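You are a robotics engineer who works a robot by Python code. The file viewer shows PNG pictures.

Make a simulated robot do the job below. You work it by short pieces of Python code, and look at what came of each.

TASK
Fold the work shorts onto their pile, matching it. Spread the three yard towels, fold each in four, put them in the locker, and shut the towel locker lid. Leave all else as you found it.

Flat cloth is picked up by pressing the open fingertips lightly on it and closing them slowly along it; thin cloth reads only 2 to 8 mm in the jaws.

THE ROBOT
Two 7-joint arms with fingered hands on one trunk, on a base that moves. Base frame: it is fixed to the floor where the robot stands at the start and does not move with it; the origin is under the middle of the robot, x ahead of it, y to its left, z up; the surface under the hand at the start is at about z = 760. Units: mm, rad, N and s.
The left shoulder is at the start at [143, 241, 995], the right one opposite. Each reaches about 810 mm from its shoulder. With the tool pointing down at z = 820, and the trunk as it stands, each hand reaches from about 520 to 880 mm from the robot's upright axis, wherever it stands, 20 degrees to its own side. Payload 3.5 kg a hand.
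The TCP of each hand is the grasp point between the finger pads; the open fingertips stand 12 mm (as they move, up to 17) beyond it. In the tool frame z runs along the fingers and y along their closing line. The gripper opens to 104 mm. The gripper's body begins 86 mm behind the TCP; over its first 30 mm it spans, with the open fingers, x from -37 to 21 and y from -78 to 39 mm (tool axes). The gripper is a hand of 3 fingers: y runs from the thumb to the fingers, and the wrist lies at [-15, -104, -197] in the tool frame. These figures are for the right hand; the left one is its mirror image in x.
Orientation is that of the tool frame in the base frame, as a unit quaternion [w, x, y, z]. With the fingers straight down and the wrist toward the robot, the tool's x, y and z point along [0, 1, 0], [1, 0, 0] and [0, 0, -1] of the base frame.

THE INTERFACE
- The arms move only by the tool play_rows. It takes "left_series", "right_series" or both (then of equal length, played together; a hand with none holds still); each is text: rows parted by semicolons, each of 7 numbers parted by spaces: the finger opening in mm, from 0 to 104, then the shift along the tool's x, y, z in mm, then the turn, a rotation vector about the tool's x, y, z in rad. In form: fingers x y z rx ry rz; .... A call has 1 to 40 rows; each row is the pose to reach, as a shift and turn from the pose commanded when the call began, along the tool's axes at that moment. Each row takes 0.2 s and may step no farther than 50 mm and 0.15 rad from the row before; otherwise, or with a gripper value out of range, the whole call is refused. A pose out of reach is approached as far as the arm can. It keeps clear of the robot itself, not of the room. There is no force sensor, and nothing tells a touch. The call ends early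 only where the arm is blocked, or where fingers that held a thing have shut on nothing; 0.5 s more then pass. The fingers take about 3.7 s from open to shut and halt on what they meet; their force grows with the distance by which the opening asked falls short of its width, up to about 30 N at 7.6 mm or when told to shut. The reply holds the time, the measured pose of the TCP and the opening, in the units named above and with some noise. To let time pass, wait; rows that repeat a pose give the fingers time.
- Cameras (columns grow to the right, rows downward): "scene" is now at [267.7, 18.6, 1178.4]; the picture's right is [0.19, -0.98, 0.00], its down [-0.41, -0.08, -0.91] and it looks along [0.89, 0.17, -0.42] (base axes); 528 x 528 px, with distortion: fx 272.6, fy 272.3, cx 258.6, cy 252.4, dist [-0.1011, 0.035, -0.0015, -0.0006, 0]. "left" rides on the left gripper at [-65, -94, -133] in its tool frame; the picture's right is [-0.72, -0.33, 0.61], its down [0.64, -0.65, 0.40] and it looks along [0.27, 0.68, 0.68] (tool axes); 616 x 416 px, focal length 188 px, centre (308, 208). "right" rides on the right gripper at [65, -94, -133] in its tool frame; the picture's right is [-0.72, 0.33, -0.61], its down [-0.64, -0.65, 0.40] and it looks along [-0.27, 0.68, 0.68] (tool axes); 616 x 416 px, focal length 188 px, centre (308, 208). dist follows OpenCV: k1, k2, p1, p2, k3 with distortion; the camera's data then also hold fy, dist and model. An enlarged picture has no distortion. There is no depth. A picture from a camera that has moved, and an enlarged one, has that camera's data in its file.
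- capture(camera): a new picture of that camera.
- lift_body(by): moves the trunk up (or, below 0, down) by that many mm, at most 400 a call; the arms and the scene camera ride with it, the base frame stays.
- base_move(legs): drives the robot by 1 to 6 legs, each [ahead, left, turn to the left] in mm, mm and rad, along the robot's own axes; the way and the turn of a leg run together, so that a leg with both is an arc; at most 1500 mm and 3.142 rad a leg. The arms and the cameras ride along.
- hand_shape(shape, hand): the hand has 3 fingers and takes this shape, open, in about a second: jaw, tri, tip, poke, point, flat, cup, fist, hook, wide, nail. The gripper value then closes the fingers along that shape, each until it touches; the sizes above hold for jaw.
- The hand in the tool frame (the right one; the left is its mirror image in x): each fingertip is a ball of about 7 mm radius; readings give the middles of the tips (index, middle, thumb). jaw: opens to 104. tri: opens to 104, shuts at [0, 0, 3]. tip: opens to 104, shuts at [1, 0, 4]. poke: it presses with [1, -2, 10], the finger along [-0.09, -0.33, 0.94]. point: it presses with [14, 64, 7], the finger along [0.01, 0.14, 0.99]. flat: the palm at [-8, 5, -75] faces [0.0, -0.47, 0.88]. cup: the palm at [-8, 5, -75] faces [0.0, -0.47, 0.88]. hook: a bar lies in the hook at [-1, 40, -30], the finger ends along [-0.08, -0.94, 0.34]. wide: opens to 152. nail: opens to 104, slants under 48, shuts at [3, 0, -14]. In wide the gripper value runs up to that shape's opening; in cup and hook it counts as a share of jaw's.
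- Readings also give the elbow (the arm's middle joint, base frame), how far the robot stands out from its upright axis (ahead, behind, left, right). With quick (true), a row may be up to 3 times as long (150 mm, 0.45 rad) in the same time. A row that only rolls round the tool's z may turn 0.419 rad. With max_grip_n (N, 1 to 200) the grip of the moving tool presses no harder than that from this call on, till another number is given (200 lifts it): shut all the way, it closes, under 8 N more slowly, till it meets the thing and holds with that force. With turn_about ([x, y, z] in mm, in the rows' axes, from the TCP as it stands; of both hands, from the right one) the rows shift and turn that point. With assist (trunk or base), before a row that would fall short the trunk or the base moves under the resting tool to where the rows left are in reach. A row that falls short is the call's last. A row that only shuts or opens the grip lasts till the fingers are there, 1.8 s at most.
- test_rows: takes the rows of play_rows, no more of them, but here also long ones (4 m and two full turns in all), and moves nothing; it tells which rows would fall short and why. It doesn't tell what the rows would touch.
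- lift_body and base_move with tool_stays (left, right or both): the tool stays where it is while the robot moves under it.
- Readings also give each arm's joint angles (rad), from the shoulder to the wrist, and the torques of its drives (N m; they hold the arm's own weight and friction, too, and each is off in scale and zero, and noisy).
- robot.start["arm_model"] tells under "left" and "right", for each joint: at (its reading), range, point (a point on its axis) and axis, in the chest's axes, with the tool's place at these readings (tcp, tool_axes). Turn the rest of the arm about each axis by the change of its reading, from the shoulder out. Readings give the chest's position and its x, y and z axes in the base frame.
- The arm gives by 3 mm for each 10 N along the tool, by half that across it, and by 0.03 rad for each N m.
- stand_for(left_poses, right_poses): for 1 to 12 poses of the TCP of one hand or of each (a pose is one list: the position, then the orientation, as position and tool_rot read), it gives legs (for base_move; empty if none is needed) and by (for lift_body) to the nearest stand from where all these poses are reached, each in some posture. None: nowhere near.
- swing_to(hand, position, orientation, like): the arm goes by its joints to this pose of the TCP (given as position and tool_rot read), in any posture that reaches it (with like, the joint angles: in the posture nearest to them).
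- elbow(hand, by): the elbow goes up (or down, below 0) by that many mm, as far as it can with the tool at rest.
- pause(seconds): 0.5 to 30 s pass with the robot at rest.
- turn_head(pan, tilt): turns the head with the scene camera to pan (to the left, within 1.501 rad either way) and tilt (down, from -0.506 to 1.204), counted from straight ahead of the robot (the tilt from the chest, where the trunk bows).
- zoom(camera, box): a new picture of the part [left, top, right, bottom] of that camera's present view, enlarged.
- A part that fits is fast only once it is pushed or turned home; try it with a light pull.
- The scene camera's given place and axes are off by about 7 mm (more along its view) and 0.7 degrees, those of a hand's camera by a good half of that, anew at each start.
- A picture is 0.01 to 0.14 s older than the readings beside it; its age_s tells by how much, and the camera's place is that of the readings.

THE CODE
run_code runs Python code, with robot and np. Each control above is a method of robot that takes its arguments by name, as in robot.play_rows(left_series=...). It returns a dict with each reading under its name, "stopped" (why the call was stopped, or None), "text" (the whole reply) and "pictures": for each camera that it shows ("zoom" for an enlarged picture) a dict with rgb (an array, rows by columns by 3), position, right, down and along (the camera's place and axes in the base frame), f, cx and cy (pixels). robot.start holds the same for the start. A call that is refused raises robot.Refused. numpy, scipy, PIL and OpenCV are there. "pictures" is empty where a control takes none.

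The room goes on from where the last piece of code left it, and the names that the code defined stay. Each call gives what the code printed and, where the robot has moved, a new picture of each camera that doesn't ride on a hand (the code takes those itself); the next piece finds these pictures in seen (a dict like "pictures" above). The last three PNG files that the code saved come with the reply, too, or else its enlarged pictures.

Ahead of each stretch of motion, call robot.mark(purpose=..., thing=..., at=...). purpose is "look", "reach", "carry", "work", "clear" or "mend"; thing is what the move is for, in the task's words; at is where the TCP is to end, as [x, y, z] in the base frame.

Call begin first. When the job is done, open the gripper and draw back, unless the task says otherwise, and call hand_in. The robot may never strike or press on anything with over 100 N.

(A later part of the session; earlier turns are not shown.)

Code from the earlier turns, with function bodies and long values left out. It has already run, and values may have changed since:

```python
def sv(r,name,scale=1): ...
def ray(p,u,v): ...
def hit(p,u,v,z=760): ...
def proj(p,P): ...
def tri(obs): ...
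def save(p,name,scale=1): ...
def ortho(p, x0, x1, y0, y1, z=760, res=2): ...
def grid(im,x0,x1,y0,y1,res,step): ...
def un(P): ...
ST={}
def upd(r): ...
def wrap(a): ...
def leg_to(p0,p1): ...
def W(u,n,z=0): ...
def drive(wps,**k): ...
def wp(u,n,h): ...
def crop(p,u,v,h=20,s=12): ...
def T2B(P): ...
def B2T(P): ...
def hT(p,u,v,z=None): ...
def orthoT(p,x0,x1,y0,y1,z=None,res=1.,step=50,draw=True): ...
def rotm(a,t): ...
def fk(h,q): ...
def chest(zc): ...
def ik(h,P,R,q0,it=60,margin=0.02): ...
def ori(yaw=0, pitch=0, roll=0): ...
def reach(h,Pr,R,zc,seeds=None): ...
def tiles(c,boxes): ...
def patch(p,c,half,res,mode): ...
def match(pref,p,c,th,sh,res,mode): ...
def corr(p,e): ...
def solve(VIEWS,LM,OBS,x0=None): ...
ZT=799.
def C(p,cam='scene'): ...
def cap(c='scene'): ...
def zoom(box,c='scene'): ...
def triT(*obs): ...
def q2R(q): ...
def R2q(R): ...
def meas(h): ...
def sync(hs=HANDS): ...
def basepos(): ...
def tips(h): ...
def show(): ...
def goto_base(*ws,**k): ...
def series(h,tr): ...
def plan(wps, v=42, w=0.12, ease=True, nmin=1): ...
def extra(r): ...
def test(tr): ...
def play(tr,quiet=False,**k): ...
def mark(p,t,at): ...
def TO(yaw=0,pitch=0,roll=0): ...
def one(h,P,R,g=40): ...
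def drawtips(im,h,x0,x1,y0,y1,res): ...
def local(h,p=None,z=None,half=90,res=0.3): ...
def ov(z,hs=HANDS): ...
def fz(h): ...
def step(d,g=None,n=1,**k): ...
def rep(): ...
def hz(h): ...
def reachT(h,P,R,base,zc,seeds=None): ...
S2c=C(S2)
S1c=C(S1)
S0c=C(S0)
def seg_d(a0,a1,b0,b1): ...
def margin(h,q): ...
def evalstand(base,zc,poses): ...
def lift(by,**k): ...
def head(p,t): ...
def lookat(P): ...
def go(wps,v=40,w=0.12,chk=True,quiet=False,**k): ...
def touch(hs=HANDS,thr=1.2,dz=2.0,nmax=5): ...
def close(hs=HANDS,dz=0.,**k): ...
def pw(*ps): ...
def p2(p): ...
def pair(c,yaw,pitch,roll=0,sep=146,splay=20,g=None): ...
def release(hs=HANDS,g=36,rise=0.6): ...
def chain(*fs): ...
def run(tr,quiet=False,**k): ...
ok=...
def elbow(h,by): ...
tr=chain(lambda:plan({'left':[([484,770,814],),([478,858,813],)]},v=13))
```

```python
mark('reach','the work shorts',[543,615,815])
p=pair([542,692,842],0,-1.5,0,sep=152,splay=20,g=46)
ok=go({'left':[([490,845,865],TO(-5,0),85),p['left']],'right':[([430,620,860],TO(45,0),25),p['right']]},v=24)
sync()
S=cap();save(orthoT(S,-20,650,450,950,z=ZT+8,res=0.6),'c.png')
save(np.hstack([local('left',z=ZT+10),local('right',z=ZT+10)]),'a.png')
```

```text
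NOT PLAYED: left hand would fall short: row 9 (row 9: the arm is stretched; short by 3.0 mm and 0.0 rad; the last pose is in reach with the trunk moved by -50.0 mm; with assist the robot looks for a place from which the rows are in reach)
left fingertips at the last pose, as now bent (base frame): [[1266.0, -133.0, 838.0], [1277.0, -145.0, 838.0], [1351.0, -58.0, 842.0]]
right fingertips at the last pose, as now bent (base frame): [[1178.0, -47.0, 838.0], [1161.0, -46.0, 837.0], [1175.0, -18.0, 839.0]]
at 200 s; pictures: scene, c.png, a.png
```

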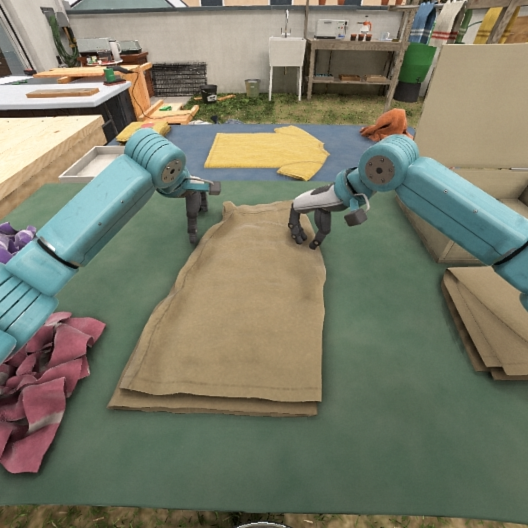

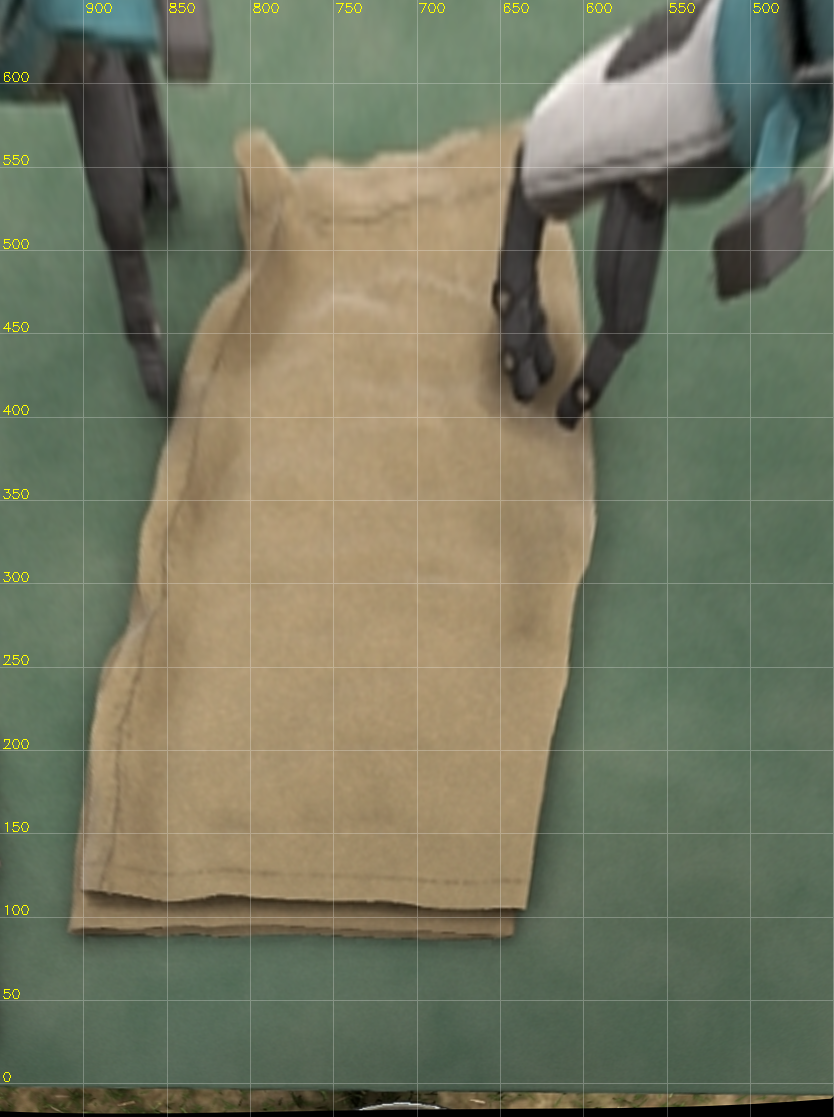

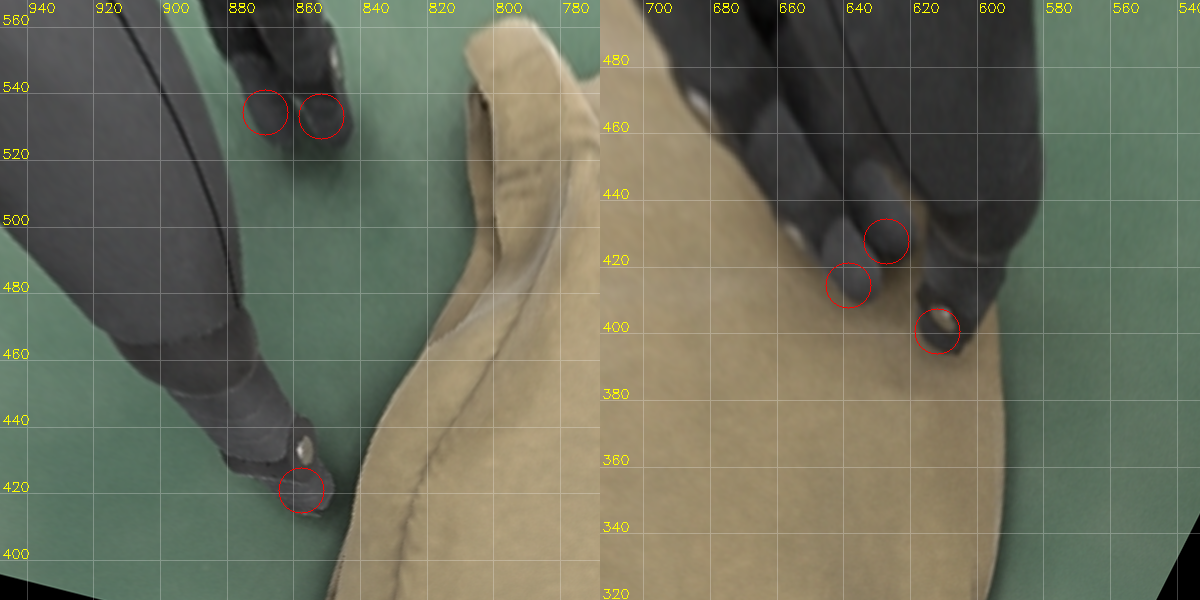

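```python
mark('reach','the work shorts',[540,637,815])
ok=go({'left':[([488,845,865],TO(-5,0),85),([521,784,844],TO(-14,-1.5),46)],'right':[([430,622,860],TO(45,0),25),([541,637,844],TO(22,-1.5),46)]},v=24)
if ok:
    sync()
    save(np.hstack([local('left',z=ZT+10),local('right',z=ZT+10)]),'a.png')
    save(np.hstack([cap('left')['rgb'],cap('right')['rgb']]),'b.png')
```

```text
left [521.5 783.9 844. ] err [ 0.5 -0.1  0. ] rot [-0.3  0.1 -0.1] grip 46.2 tipz [840.5 839.1 842.1] elb [184. 942. 976.] q [ 1.69  0.04 -0.84  0.77  0.72 -1.28  0.28]
right [541.  637.  841.1] err [-0.  -0.  -2.9] rot [-0.   0.6  0.2] grip 45.3 tipz [835.9 835.9 839. ] elb [ 191.  502. 1017.] q [ 1.84 -0.02 -1.09  0.4   1.12 -1.09  0.01]
base [-243.9  706.6    0.9] chest 1025.5 t 202.4
at 202 s; pictures: scene, a.png, b.png
```

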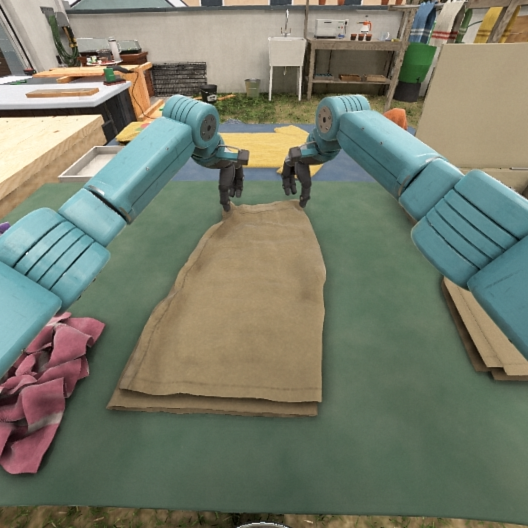

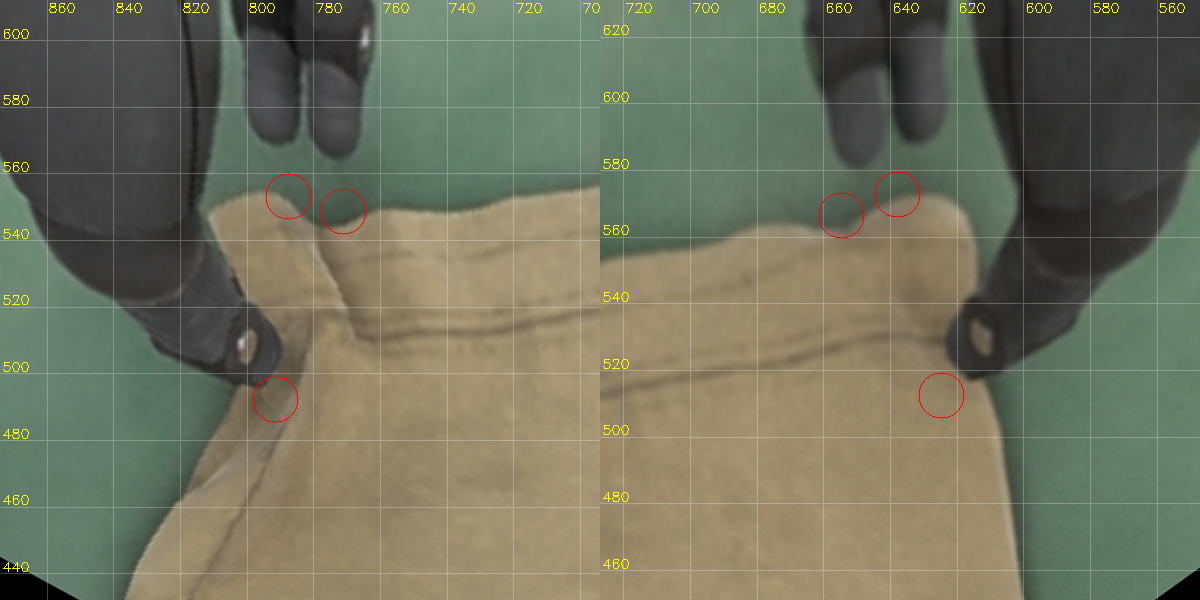

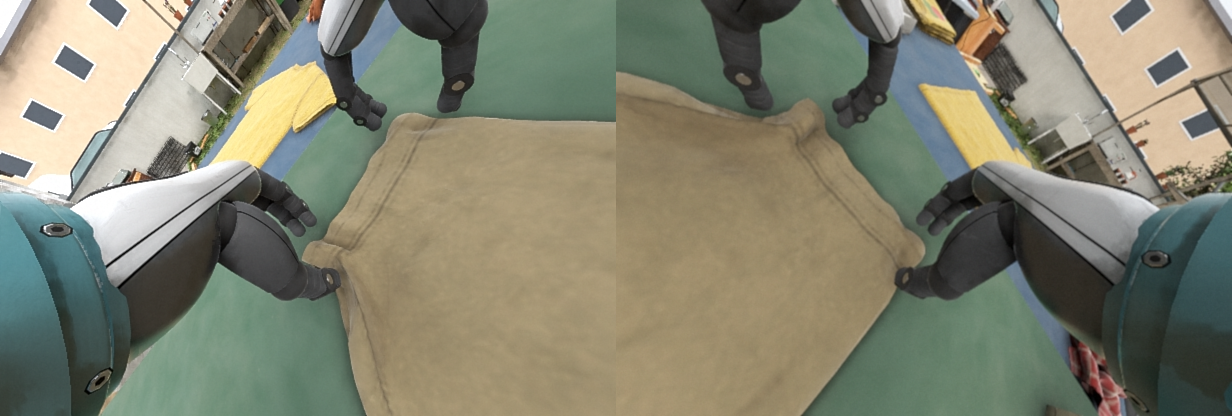

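```python
mark('reach','the work shorts',[540,637,812])
ok=go({'left':[([522,778,811.5],TO(-14,-1.5))],'right':[([539,637,811],TO(20,-0.5))]},v=10,quiet=True);rep()
if ok:
    mark('work','the work shorts',[400,630,965])
    close(quiet=True);rep()
    if min(ST['left_grip_width'],ST['right_grip_width'])>5:
        ok=go({'left':[([515,777,845],TO(-15,2)),([400,772,960],TO(-18,12))],'right':[([530,636,845],TO(20,2)),([402,624,965],TO(18,12))]},v=26)
    S=cap();save(S,'a.png',2)
    save(np.hstack([cap('left')['rgb'],cap('right')['rgb']]),'b.png')
```

```text
l cmd 811.5 z 813.9 err [-0.7 -0.1  2.4] g 44.1 tq [13.5  1.6  0.3] | r cmd 811.0 z 813.5 err [ 0.2 -0.5  2.5] g 45.6 tq [12.5  2.4  0. ]
l cmd 811.5 z 813.8 err [-0.5  0.2  2.3] g 7.8 tq [13.3  1.4  0.1] | r cmd 811.0 z 812.5 err [-0.5  0.4  1.5] g 5.4 tq [14.1  1.7  0.3]
left [399.7 772.3 960.2] err [-0.3  0.3  0.2] rot [0.3 0.2 0.3] grip 5.1 tipz [957.8 958.5 958.4] elb [ 174. 1016.  960.] q [ 1.63  0.29 -0.82  1.74  0.68 -1.7   0.63]
right [401.3 624.3 964.2] err [-0.7  0.3 -0.8] rot [ 0.  -0.6  0. ] grip 4.5 tipz [963.1 962.9 965.9] elb [ 166.  343. 1019.] q [ 1.85  0.52 -1.12  1.78  0.92 -1.49  0.82]
base [-243.9  706.6    0.9] chest 1024.5 t 210.4
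at 211 s; pictures: scene, a.png, b.png
```

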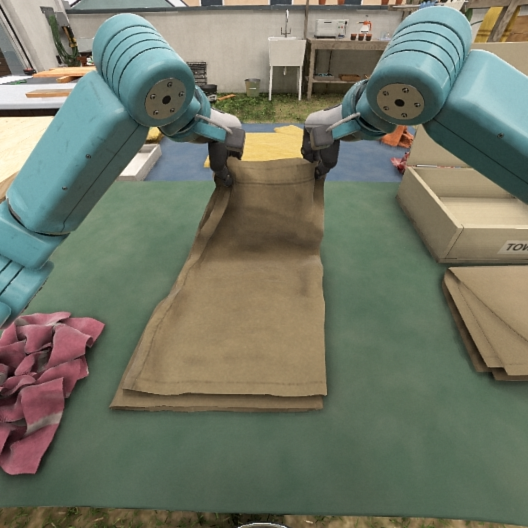

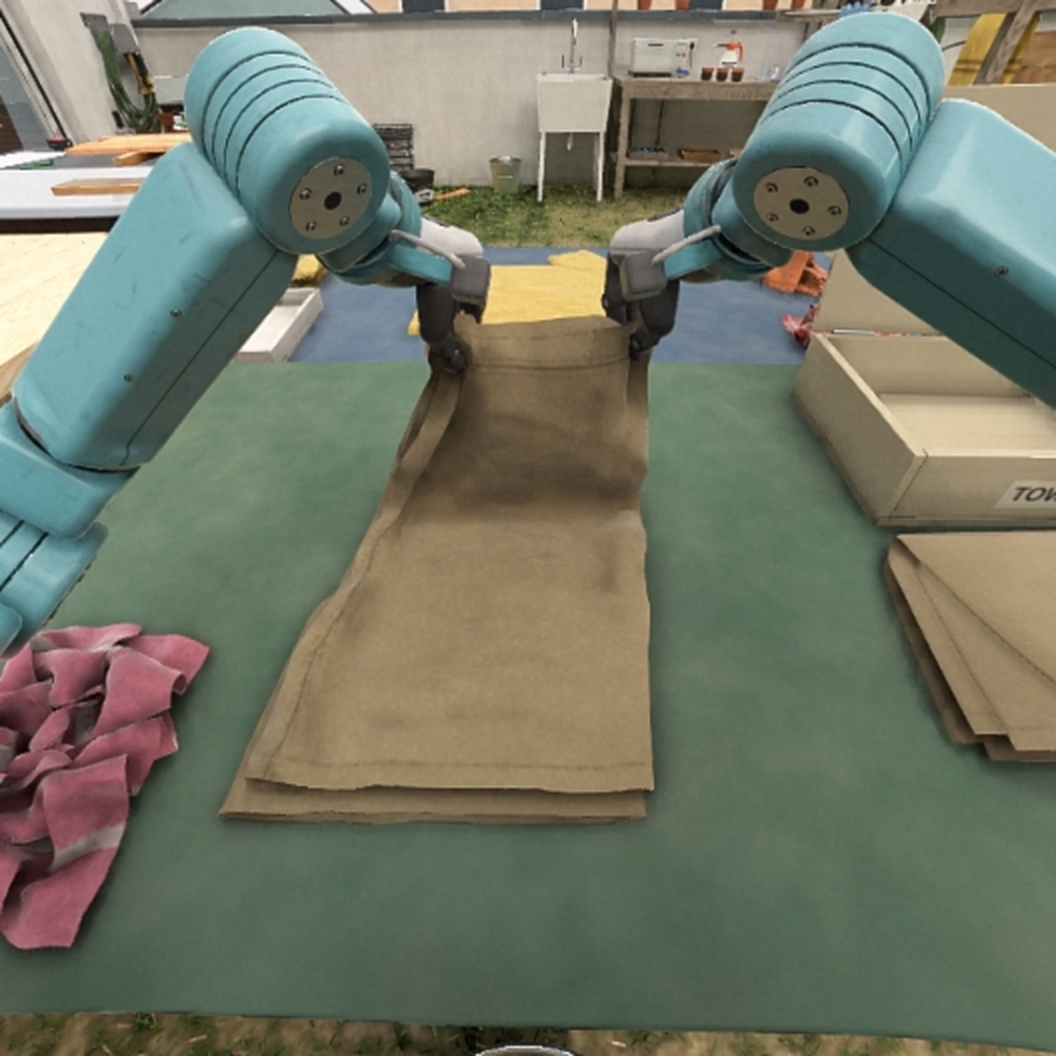

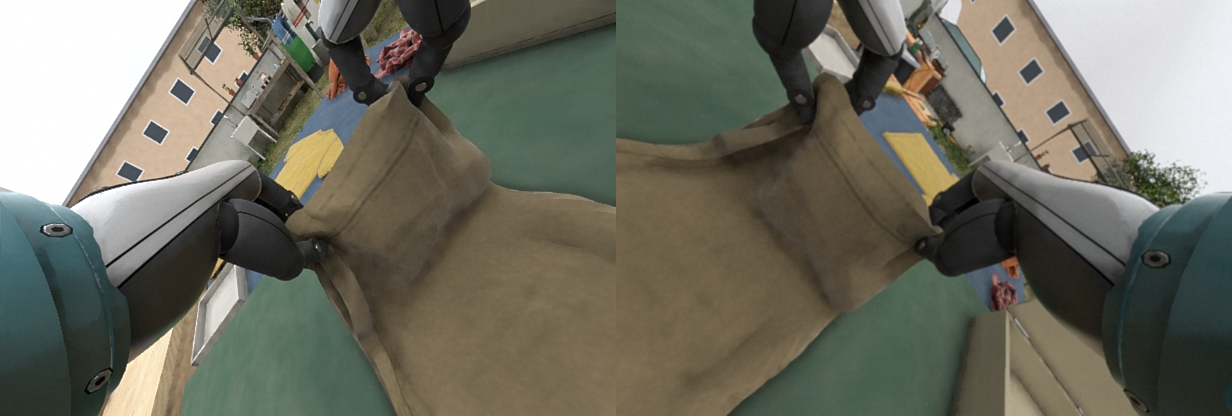

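```python
S=cap();save(orthoT(S,-20,450,550,950,z=ZT+8,res=0.6),'c.png')
mark('work','the work shorts',[70,618,832])
go(pw(pair([386,694,978],0,20,0,sep=150)),v=12,quiet=True)
goto_base((-470,702,0.5))
ok=go(pw(pair([110,692,905],0,30,0,sep=150),pair([72,692,845],0,35,0,sep=150)),v=22)
head(0,0.55)
S=cap();save(S,'a.png',2)
save(np.hstack([cap('left')['rgb'],cap('right')['rgb']]),'b.png')
```

```text
[[-226.14   -1.85   -0.01]]
[1683.6, 844.2, -2.006] want [1683.078  845.275   -2.003]
left [ 71.6 766.7 845.6] err [-0.4 -0.3  0.6] rot [-0.1  0.2 -0.1] grip 5.1 tipz [847.6 848.2 842.2] elb [-126. 1078.  852.] q [ 1.18  0.55 -1.16  2.4  -0.06 -1.57  0.92]
right [ 71.9 617.3 845.7] err [-0.1  0.3  0.7] rot [0.1 0.  0.3] grip 4.5 tipz [846.3 850.9 848.1] elb [-111.  289.  918.] q [ 1.45  0.7  -1.42  2.44  0.03 -1.53  1.18]
base [-469.5  702.9    0.4] chest 1026.0 t 216.6
at 218 s; pictures: scene, c.png, a.png, b.png
```

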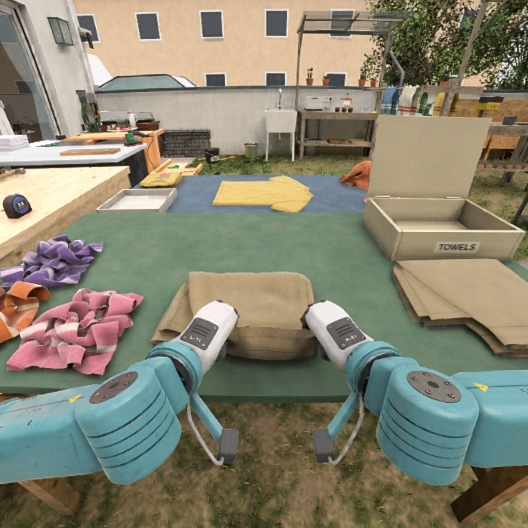

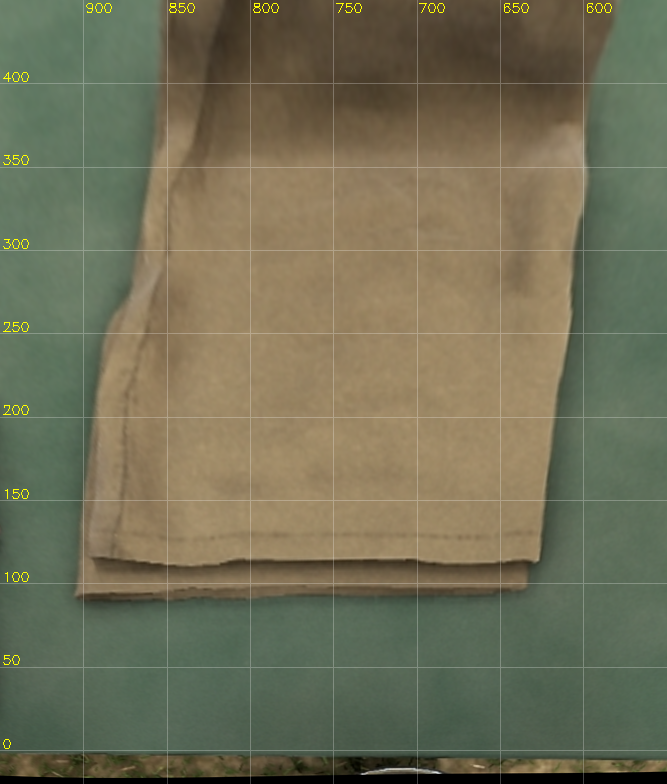

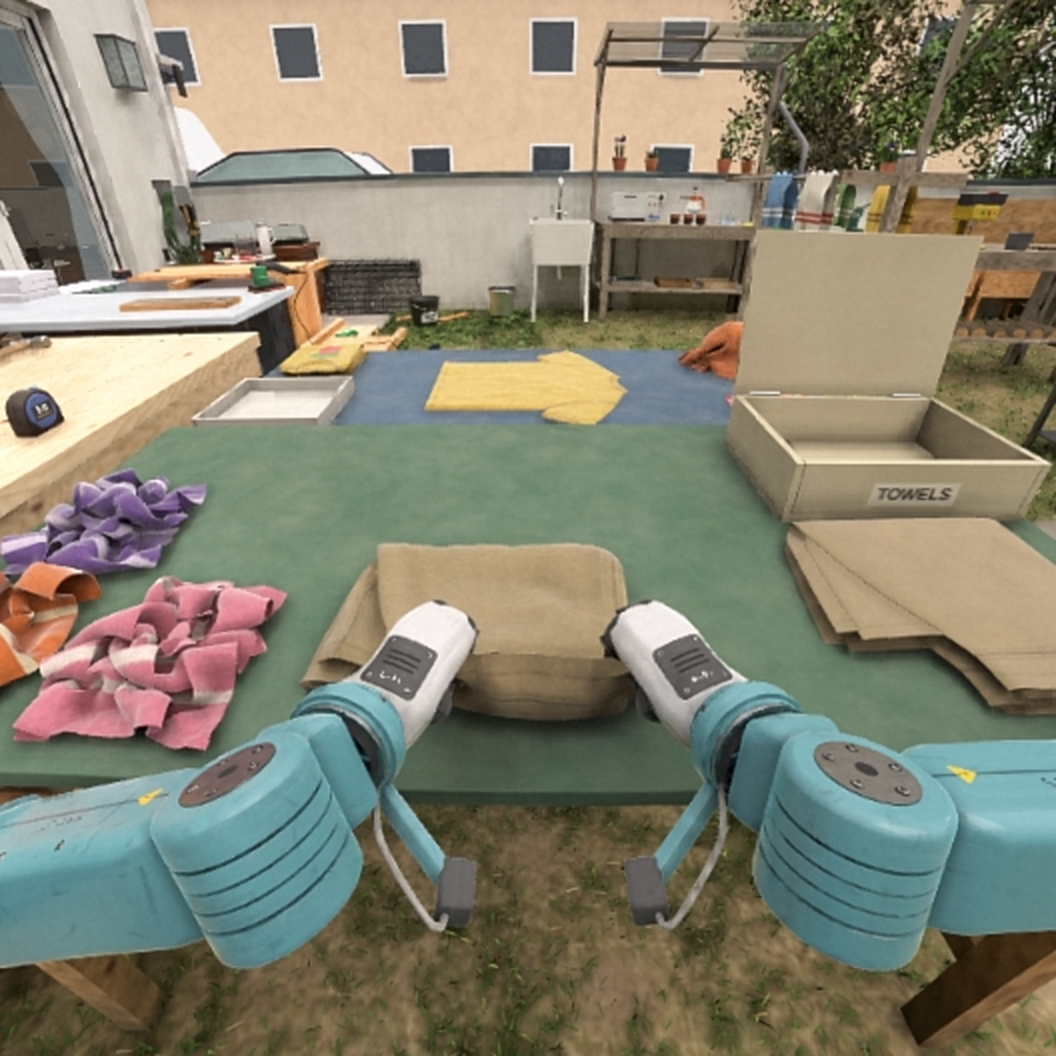

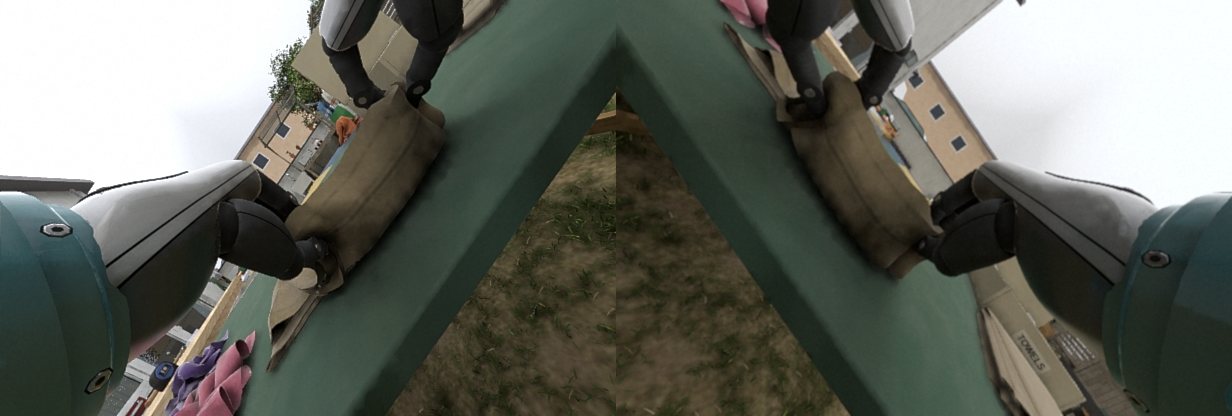

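```python
S=cap();Z=zoom([140,230,340,380]);save(Z,'a.png',2)
save(orthoT(Z,-20,400,550,950,z=ZT+24,res=0.5),'c.png')
```

```text
at 218 s; pictures: a.png, c.png
```

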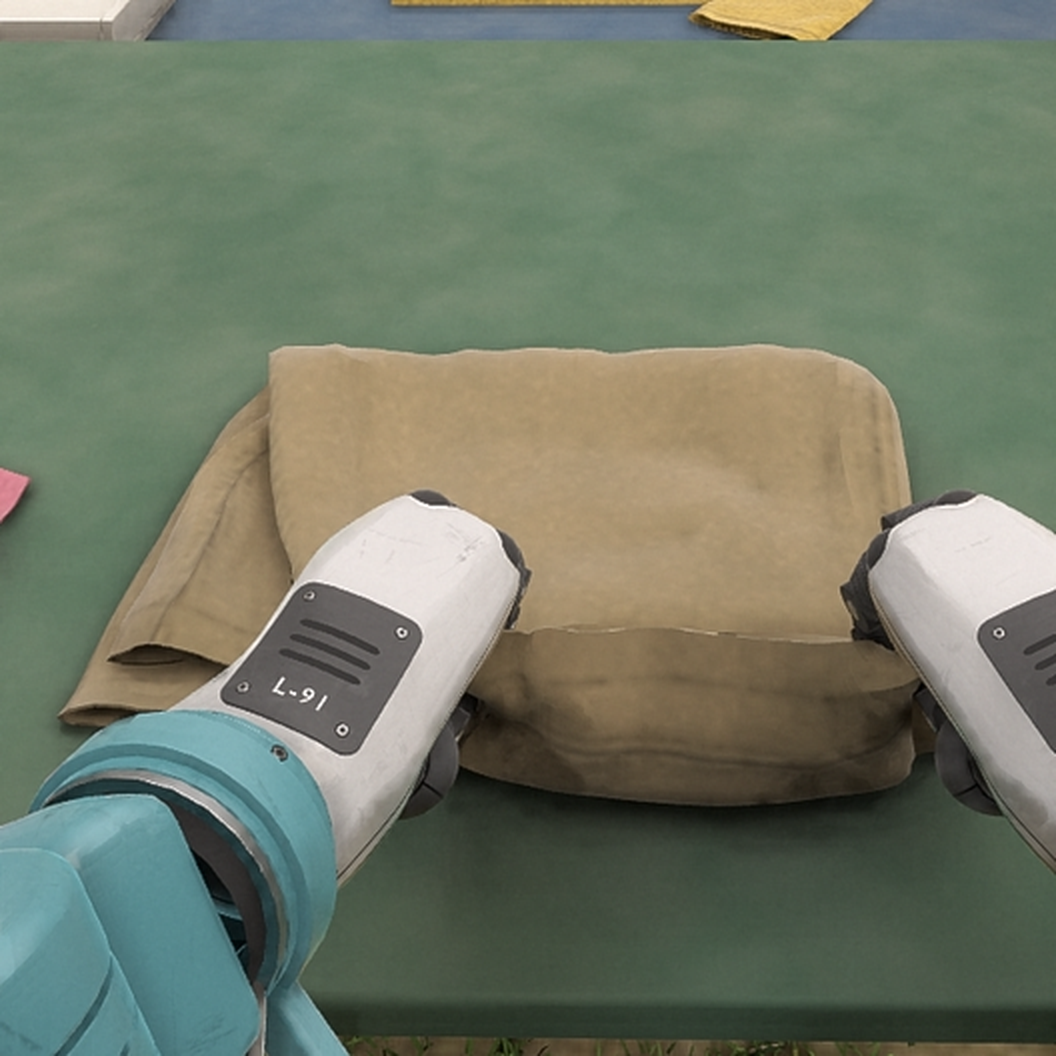

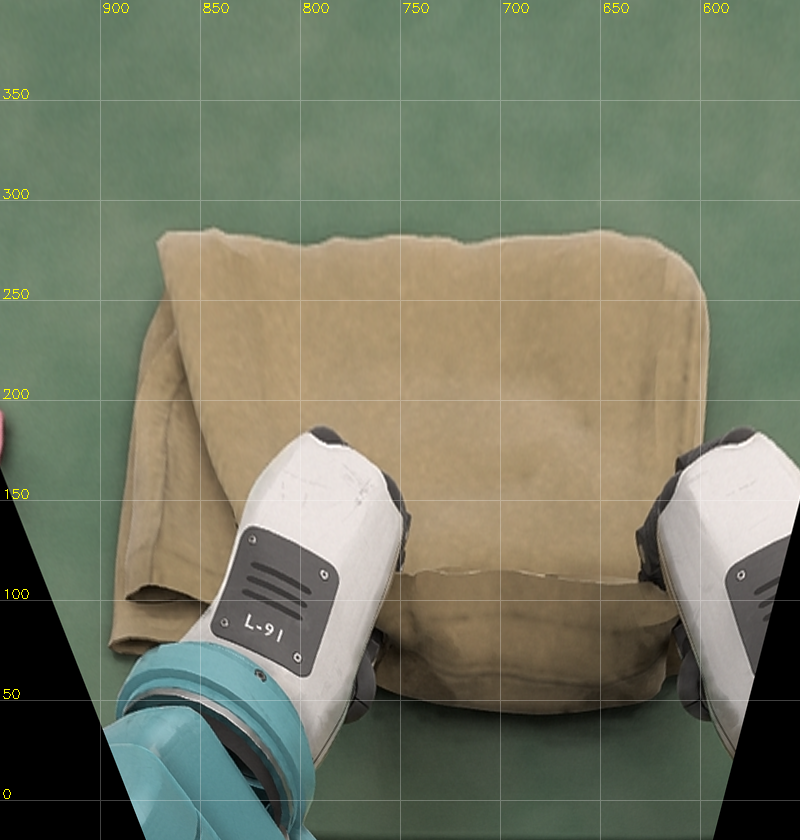

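```python
mark('work','the work shorts',[50,618,827])
lift(100,tool_stays='both');show()
tr=chain(lambda:plan(pw(pair([50,692,829],0,38,0,sep=151)),v=9),lambda:release(g=28,rise=0.5),
         lambda:plan(pw(pair([8,692,832],0,34,0,sep=158,g=34),pair([-8,700,890],0,18,0,sep=200,g=50)),v=18))
run(tr)
S=cap();Z=zoom([140,230,340,400]);save(Z,'a.png',2)
save(orthoT(S,-40,400,550,950,z=ZT+18,res=0.5),'c.png')
save(np.hstack([cap('left')['rgb'],cap('right')['rgb']]),'b.png')
```

```text
left [ 71.2 766.8 844.3] err [0. 0. 0.] rot [0. 0. 0.] grip 5.1 tipz [846.3 846.9 840.9] elb [-192. 1086.  933.] q [ 0.96  0.58 -1.3   2.11 -0.27 -1.24  1.08]
right [ 71.7 617.3 843.8] err [0. 0. 0.] rot [0. 0. 0.] grip 4.5 tipz [844.4 848.9 846.2] elb [-165.  293.  990.] q [ 1.22  0.69 -1.6   2.14 -0.23 -1.25  1.34]
base [-469.5  702.9    0.4] chest 1126.2 t 220.0
left [ -6.4 799.9 890.4] err [ 1.6 -0.1  0.4] rot [ 0.  -0.2 -0.1] grip 48.6 tipz [895.2 897.3 878.1] elb [-188. 1113.  960.] q [ 1.02  0.68 -1.12  2.44  0.24 -1.57  0.98]
right [ -8.4 599.7 890.8] err [-0.4 -0.3  0.8] rot [-0.  -0.4 -0.2] grip 48.9 tipz [895.9 897.4 878.9] elb [-164.  271. 1023.] q [ 1.32  0.77 -1.44  2.46  0.29 -1.5   1.23]
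base [-469.5  702.9    0.4] chest 1125.2 t 225.5
at 226 s; pictures: scene, a.png, c.png, b.png
```

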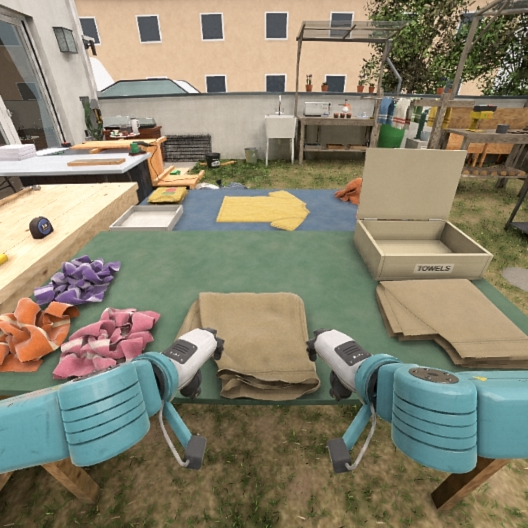

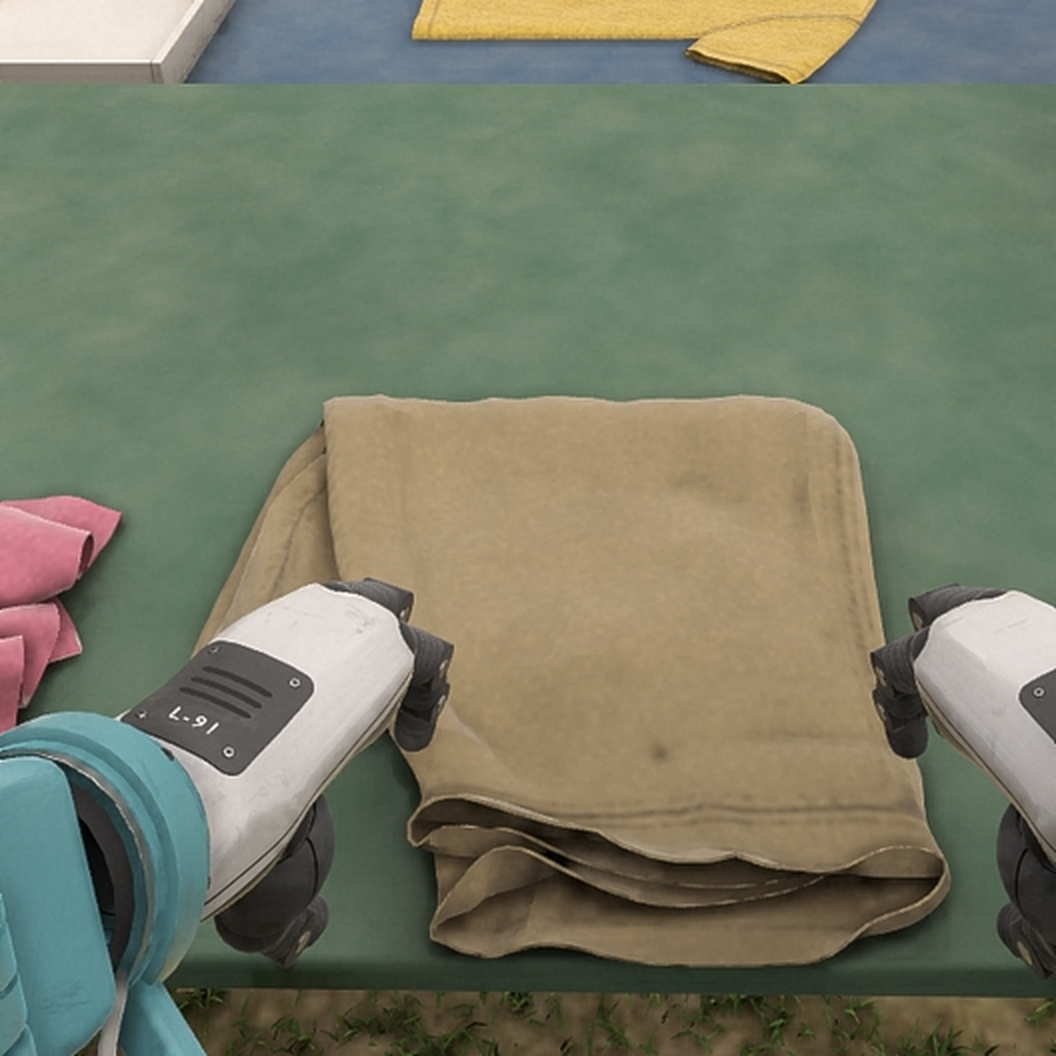

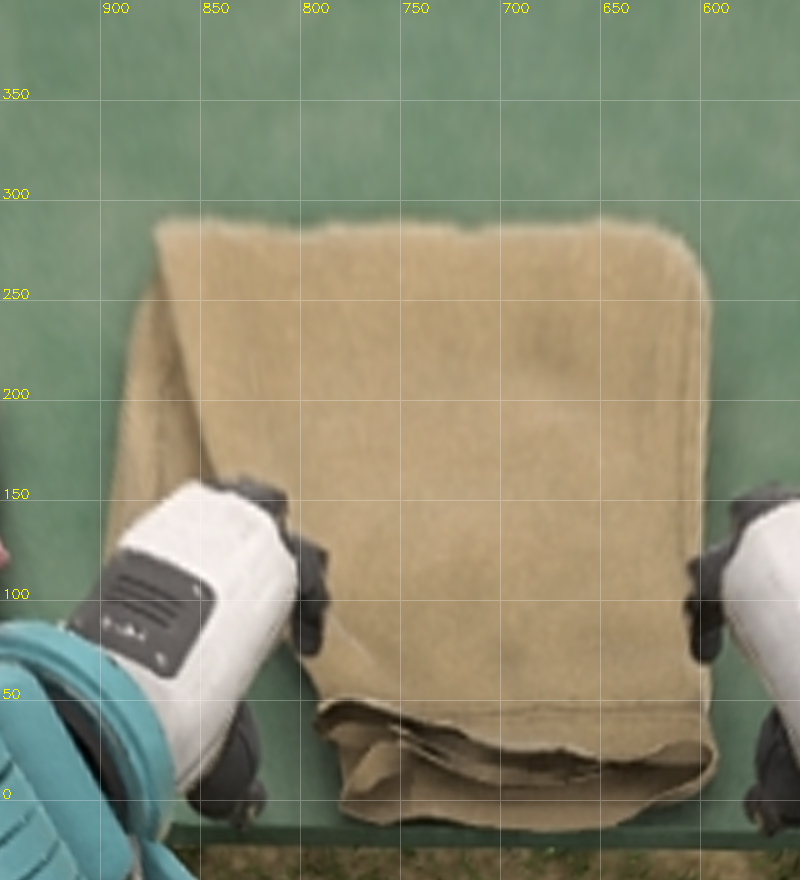

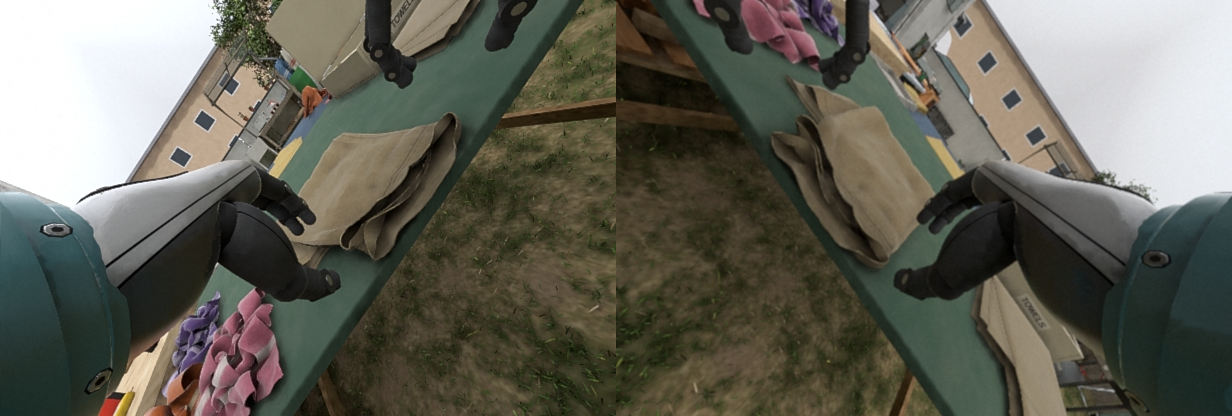

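```python
mark('reach','the work shorts',[256,634,815])
goto_base((-335,725,0))
ok=go({'left':[([200,840,895],TO(-14,4),58),([257,843,848],TO(-10,-7),58)],'right':[([200,632,895],TO(14,4),58),([255,634,848],TO(10,-7),58)]},v=24)
if ok:
    sync()
    save(np.hstack([local('left',z=ZT+20),local('right',z=ZT+20)]),'a.png')
    save(np.hstack([cap('left')['rgb'],cap('right')['rgb']]),'b.png')
    mark('look','the post beside the pile',[256,634,848])
    head(-1.45,0.35);Sp=cap();save(Sp,'c.png',2)
```

```text
[[134.54  21.65  -0.01]]
[1649.4, 713.7, -2.012] want [1646.198  713.389   -2.012]
left [257.1 843.  847.6] err [ 0.1 -0.  -0.4] rot [-0.1 -0.1 -0. ] grip 57.0 tipz [840.5 838.9 849.4] elb [   2. 1078.  984.] q [ 1.21  0.47 -0.97  1.64  0.72 -1.48  0.73]
right [255.1 634.1 847.8] err [ 0.1  0.1 -0.2] rot [-0.1  0.2  0.2] grip 57.3 tipz [839.5 838.9 849.9] elb [  23.  370. 1034.] q [ 1.44  0.47 -1.31  1.6   0.87 -1.34  0.93]
base [-336.2  727.9    0. ] chest 1124.6 t 229.3
at 231 s; pictures: scene, a.png, b.png, c.png
```

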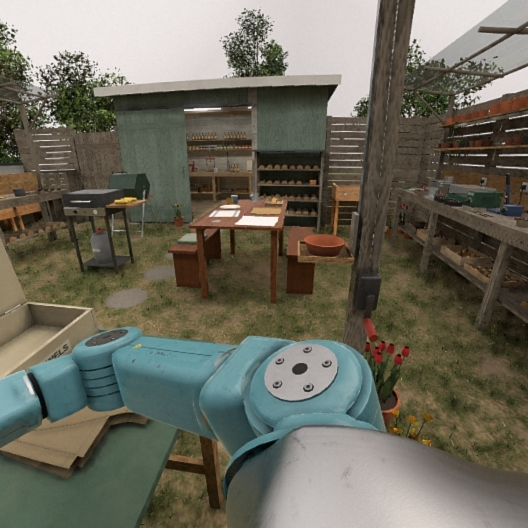

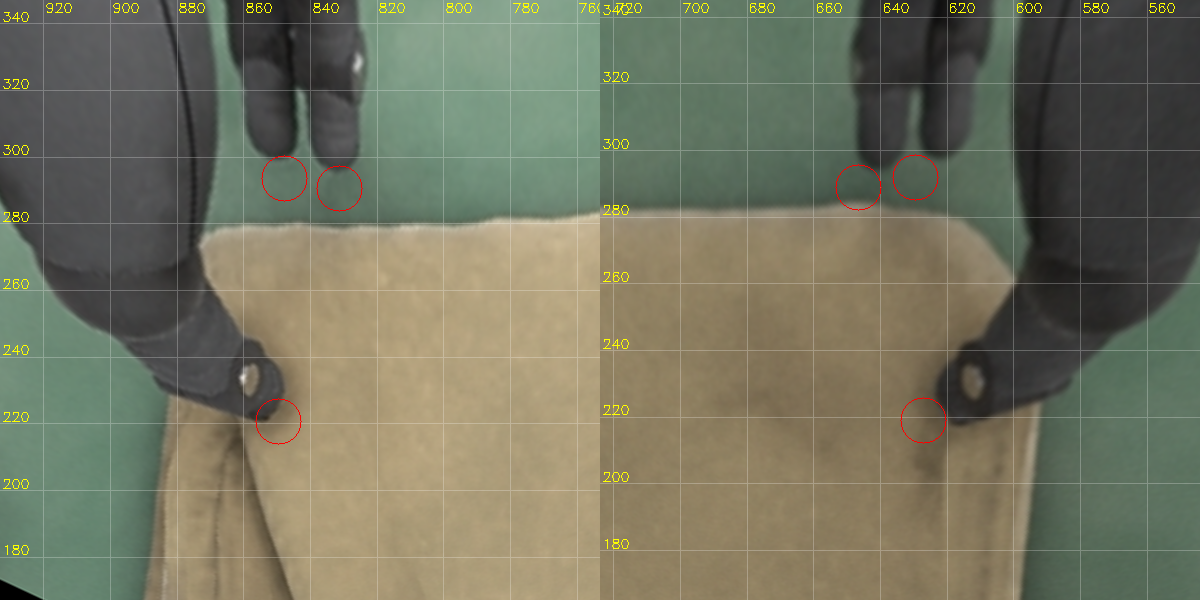

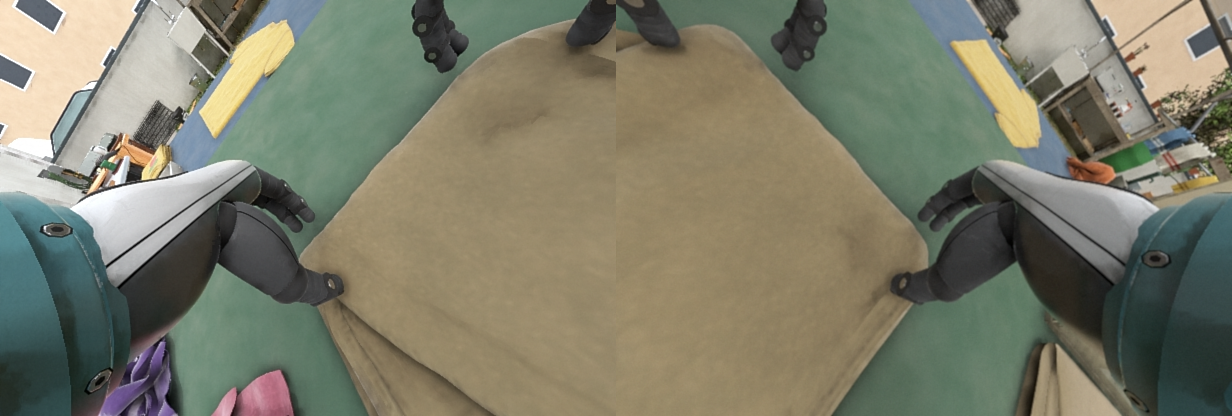

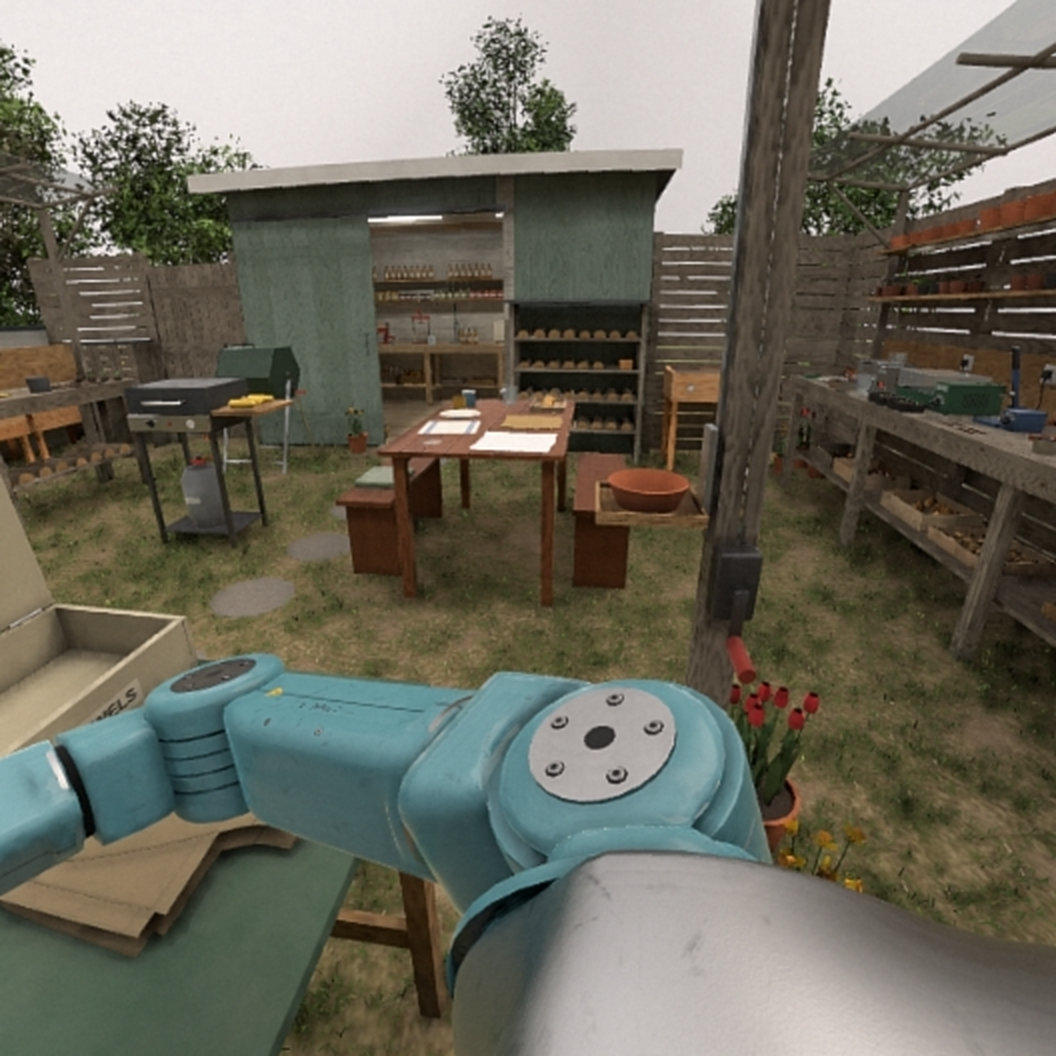

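```python
X,e=tri([(S0c,19,234),(S1c,309,154.5),(S2c,438,184),(Sp,373,337)]);print('crank',B2T(X),e)
X,e=tri([(S1c,294,118),(S2c,429,143),(Sp,298,260)]);print('shelf near-left',B2T(X),e)
X,e=tri([(S1c,272,107),(S2c,405,130),(Sp,325,241)]);print('saucer',B2T(X),e)
zs=B2T(X)[2]-25
print([hT(Sp,u,v,zs).round() for u,v in [(298,260),(354,262),(298,241)]])
mark('reach','the work shorts',[255,634,815])
head(0,0.75)
ok=go({'left':[([253,838,815],TO(-10,-7))],'right':[([256,636,815],TO(10,-7))]},v=11,quiet=True);rep();print(tips('left'),tips('right'))
touch(thr=1.5,nmax=2)
a=[hz('left')['rgb'],hz('right')['rgb']]
mark('work','the work shorts',[256,636,815])
close(quiet=True);rep()
b=[hz('left')['rgb'],hz('right')['rgb']]
save(np.vstack([np.hstack(a),np.hstack(b)]),'a.png')
```

```text
crank [-463.392  -24.329  819.138] [array([-0.2, -1.1]), array([ 0.2, -0.3]), array([-1.2,  0. ]), array([-0.7,  1.8])]
shelf near-left [-244.887 -139.116 1010.94 ] [array([0.2, 0.1]), array([-0.1,  0.9]), array([ 0.3, -1.1])]
saucer [-330.133 -217.515 1042.239] [array([-0.2, -0.4]), array([ 0.1, -0.4]), array([-0.2,  0.9])]
[array([-243., -114., 1017.]), array([-405., -114., 1017.]), array([-246., -297., 1017.])]
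l cmd 815.0 z 816.0 err [-0.  -0.3  1. ] g 57.3 tq [10.8  1.4  0.3] | r cmd 815.0 z 816.3 err [0.3 0.3 1.3] g 57.3 tq [11.5  2.7  0.3]
[[286.279 826.072 808.858]
 [289.398 842.449 807.336]
 [216.293 844.036 817.827]] [[289.986 648.495 808.288]
 [292.877 631.346 807.668]
 [220.031 629.576 818.054]]
l cmd 813.0 z 815.6 err [ 0.1 -0.2  2.6] g 57.6 tq [9.6 1.5 0.3] | r cmd 813.0 z 815.8 err [0.4 0.4 2.8] g 57.6 tq [9.7 2.4 0.2]
l cmd 813.0 z 816.3 err [ 0.1 -0.1  3.3] g 9.0 tq [9.4 1.2 0.2] | r cmd 813.0 z 816.3 err [0.5 1.1 3.3] g 10.2 tq [ 9.8  1.5 -0.3]
at 240 s; pictures: scene, a.png
```

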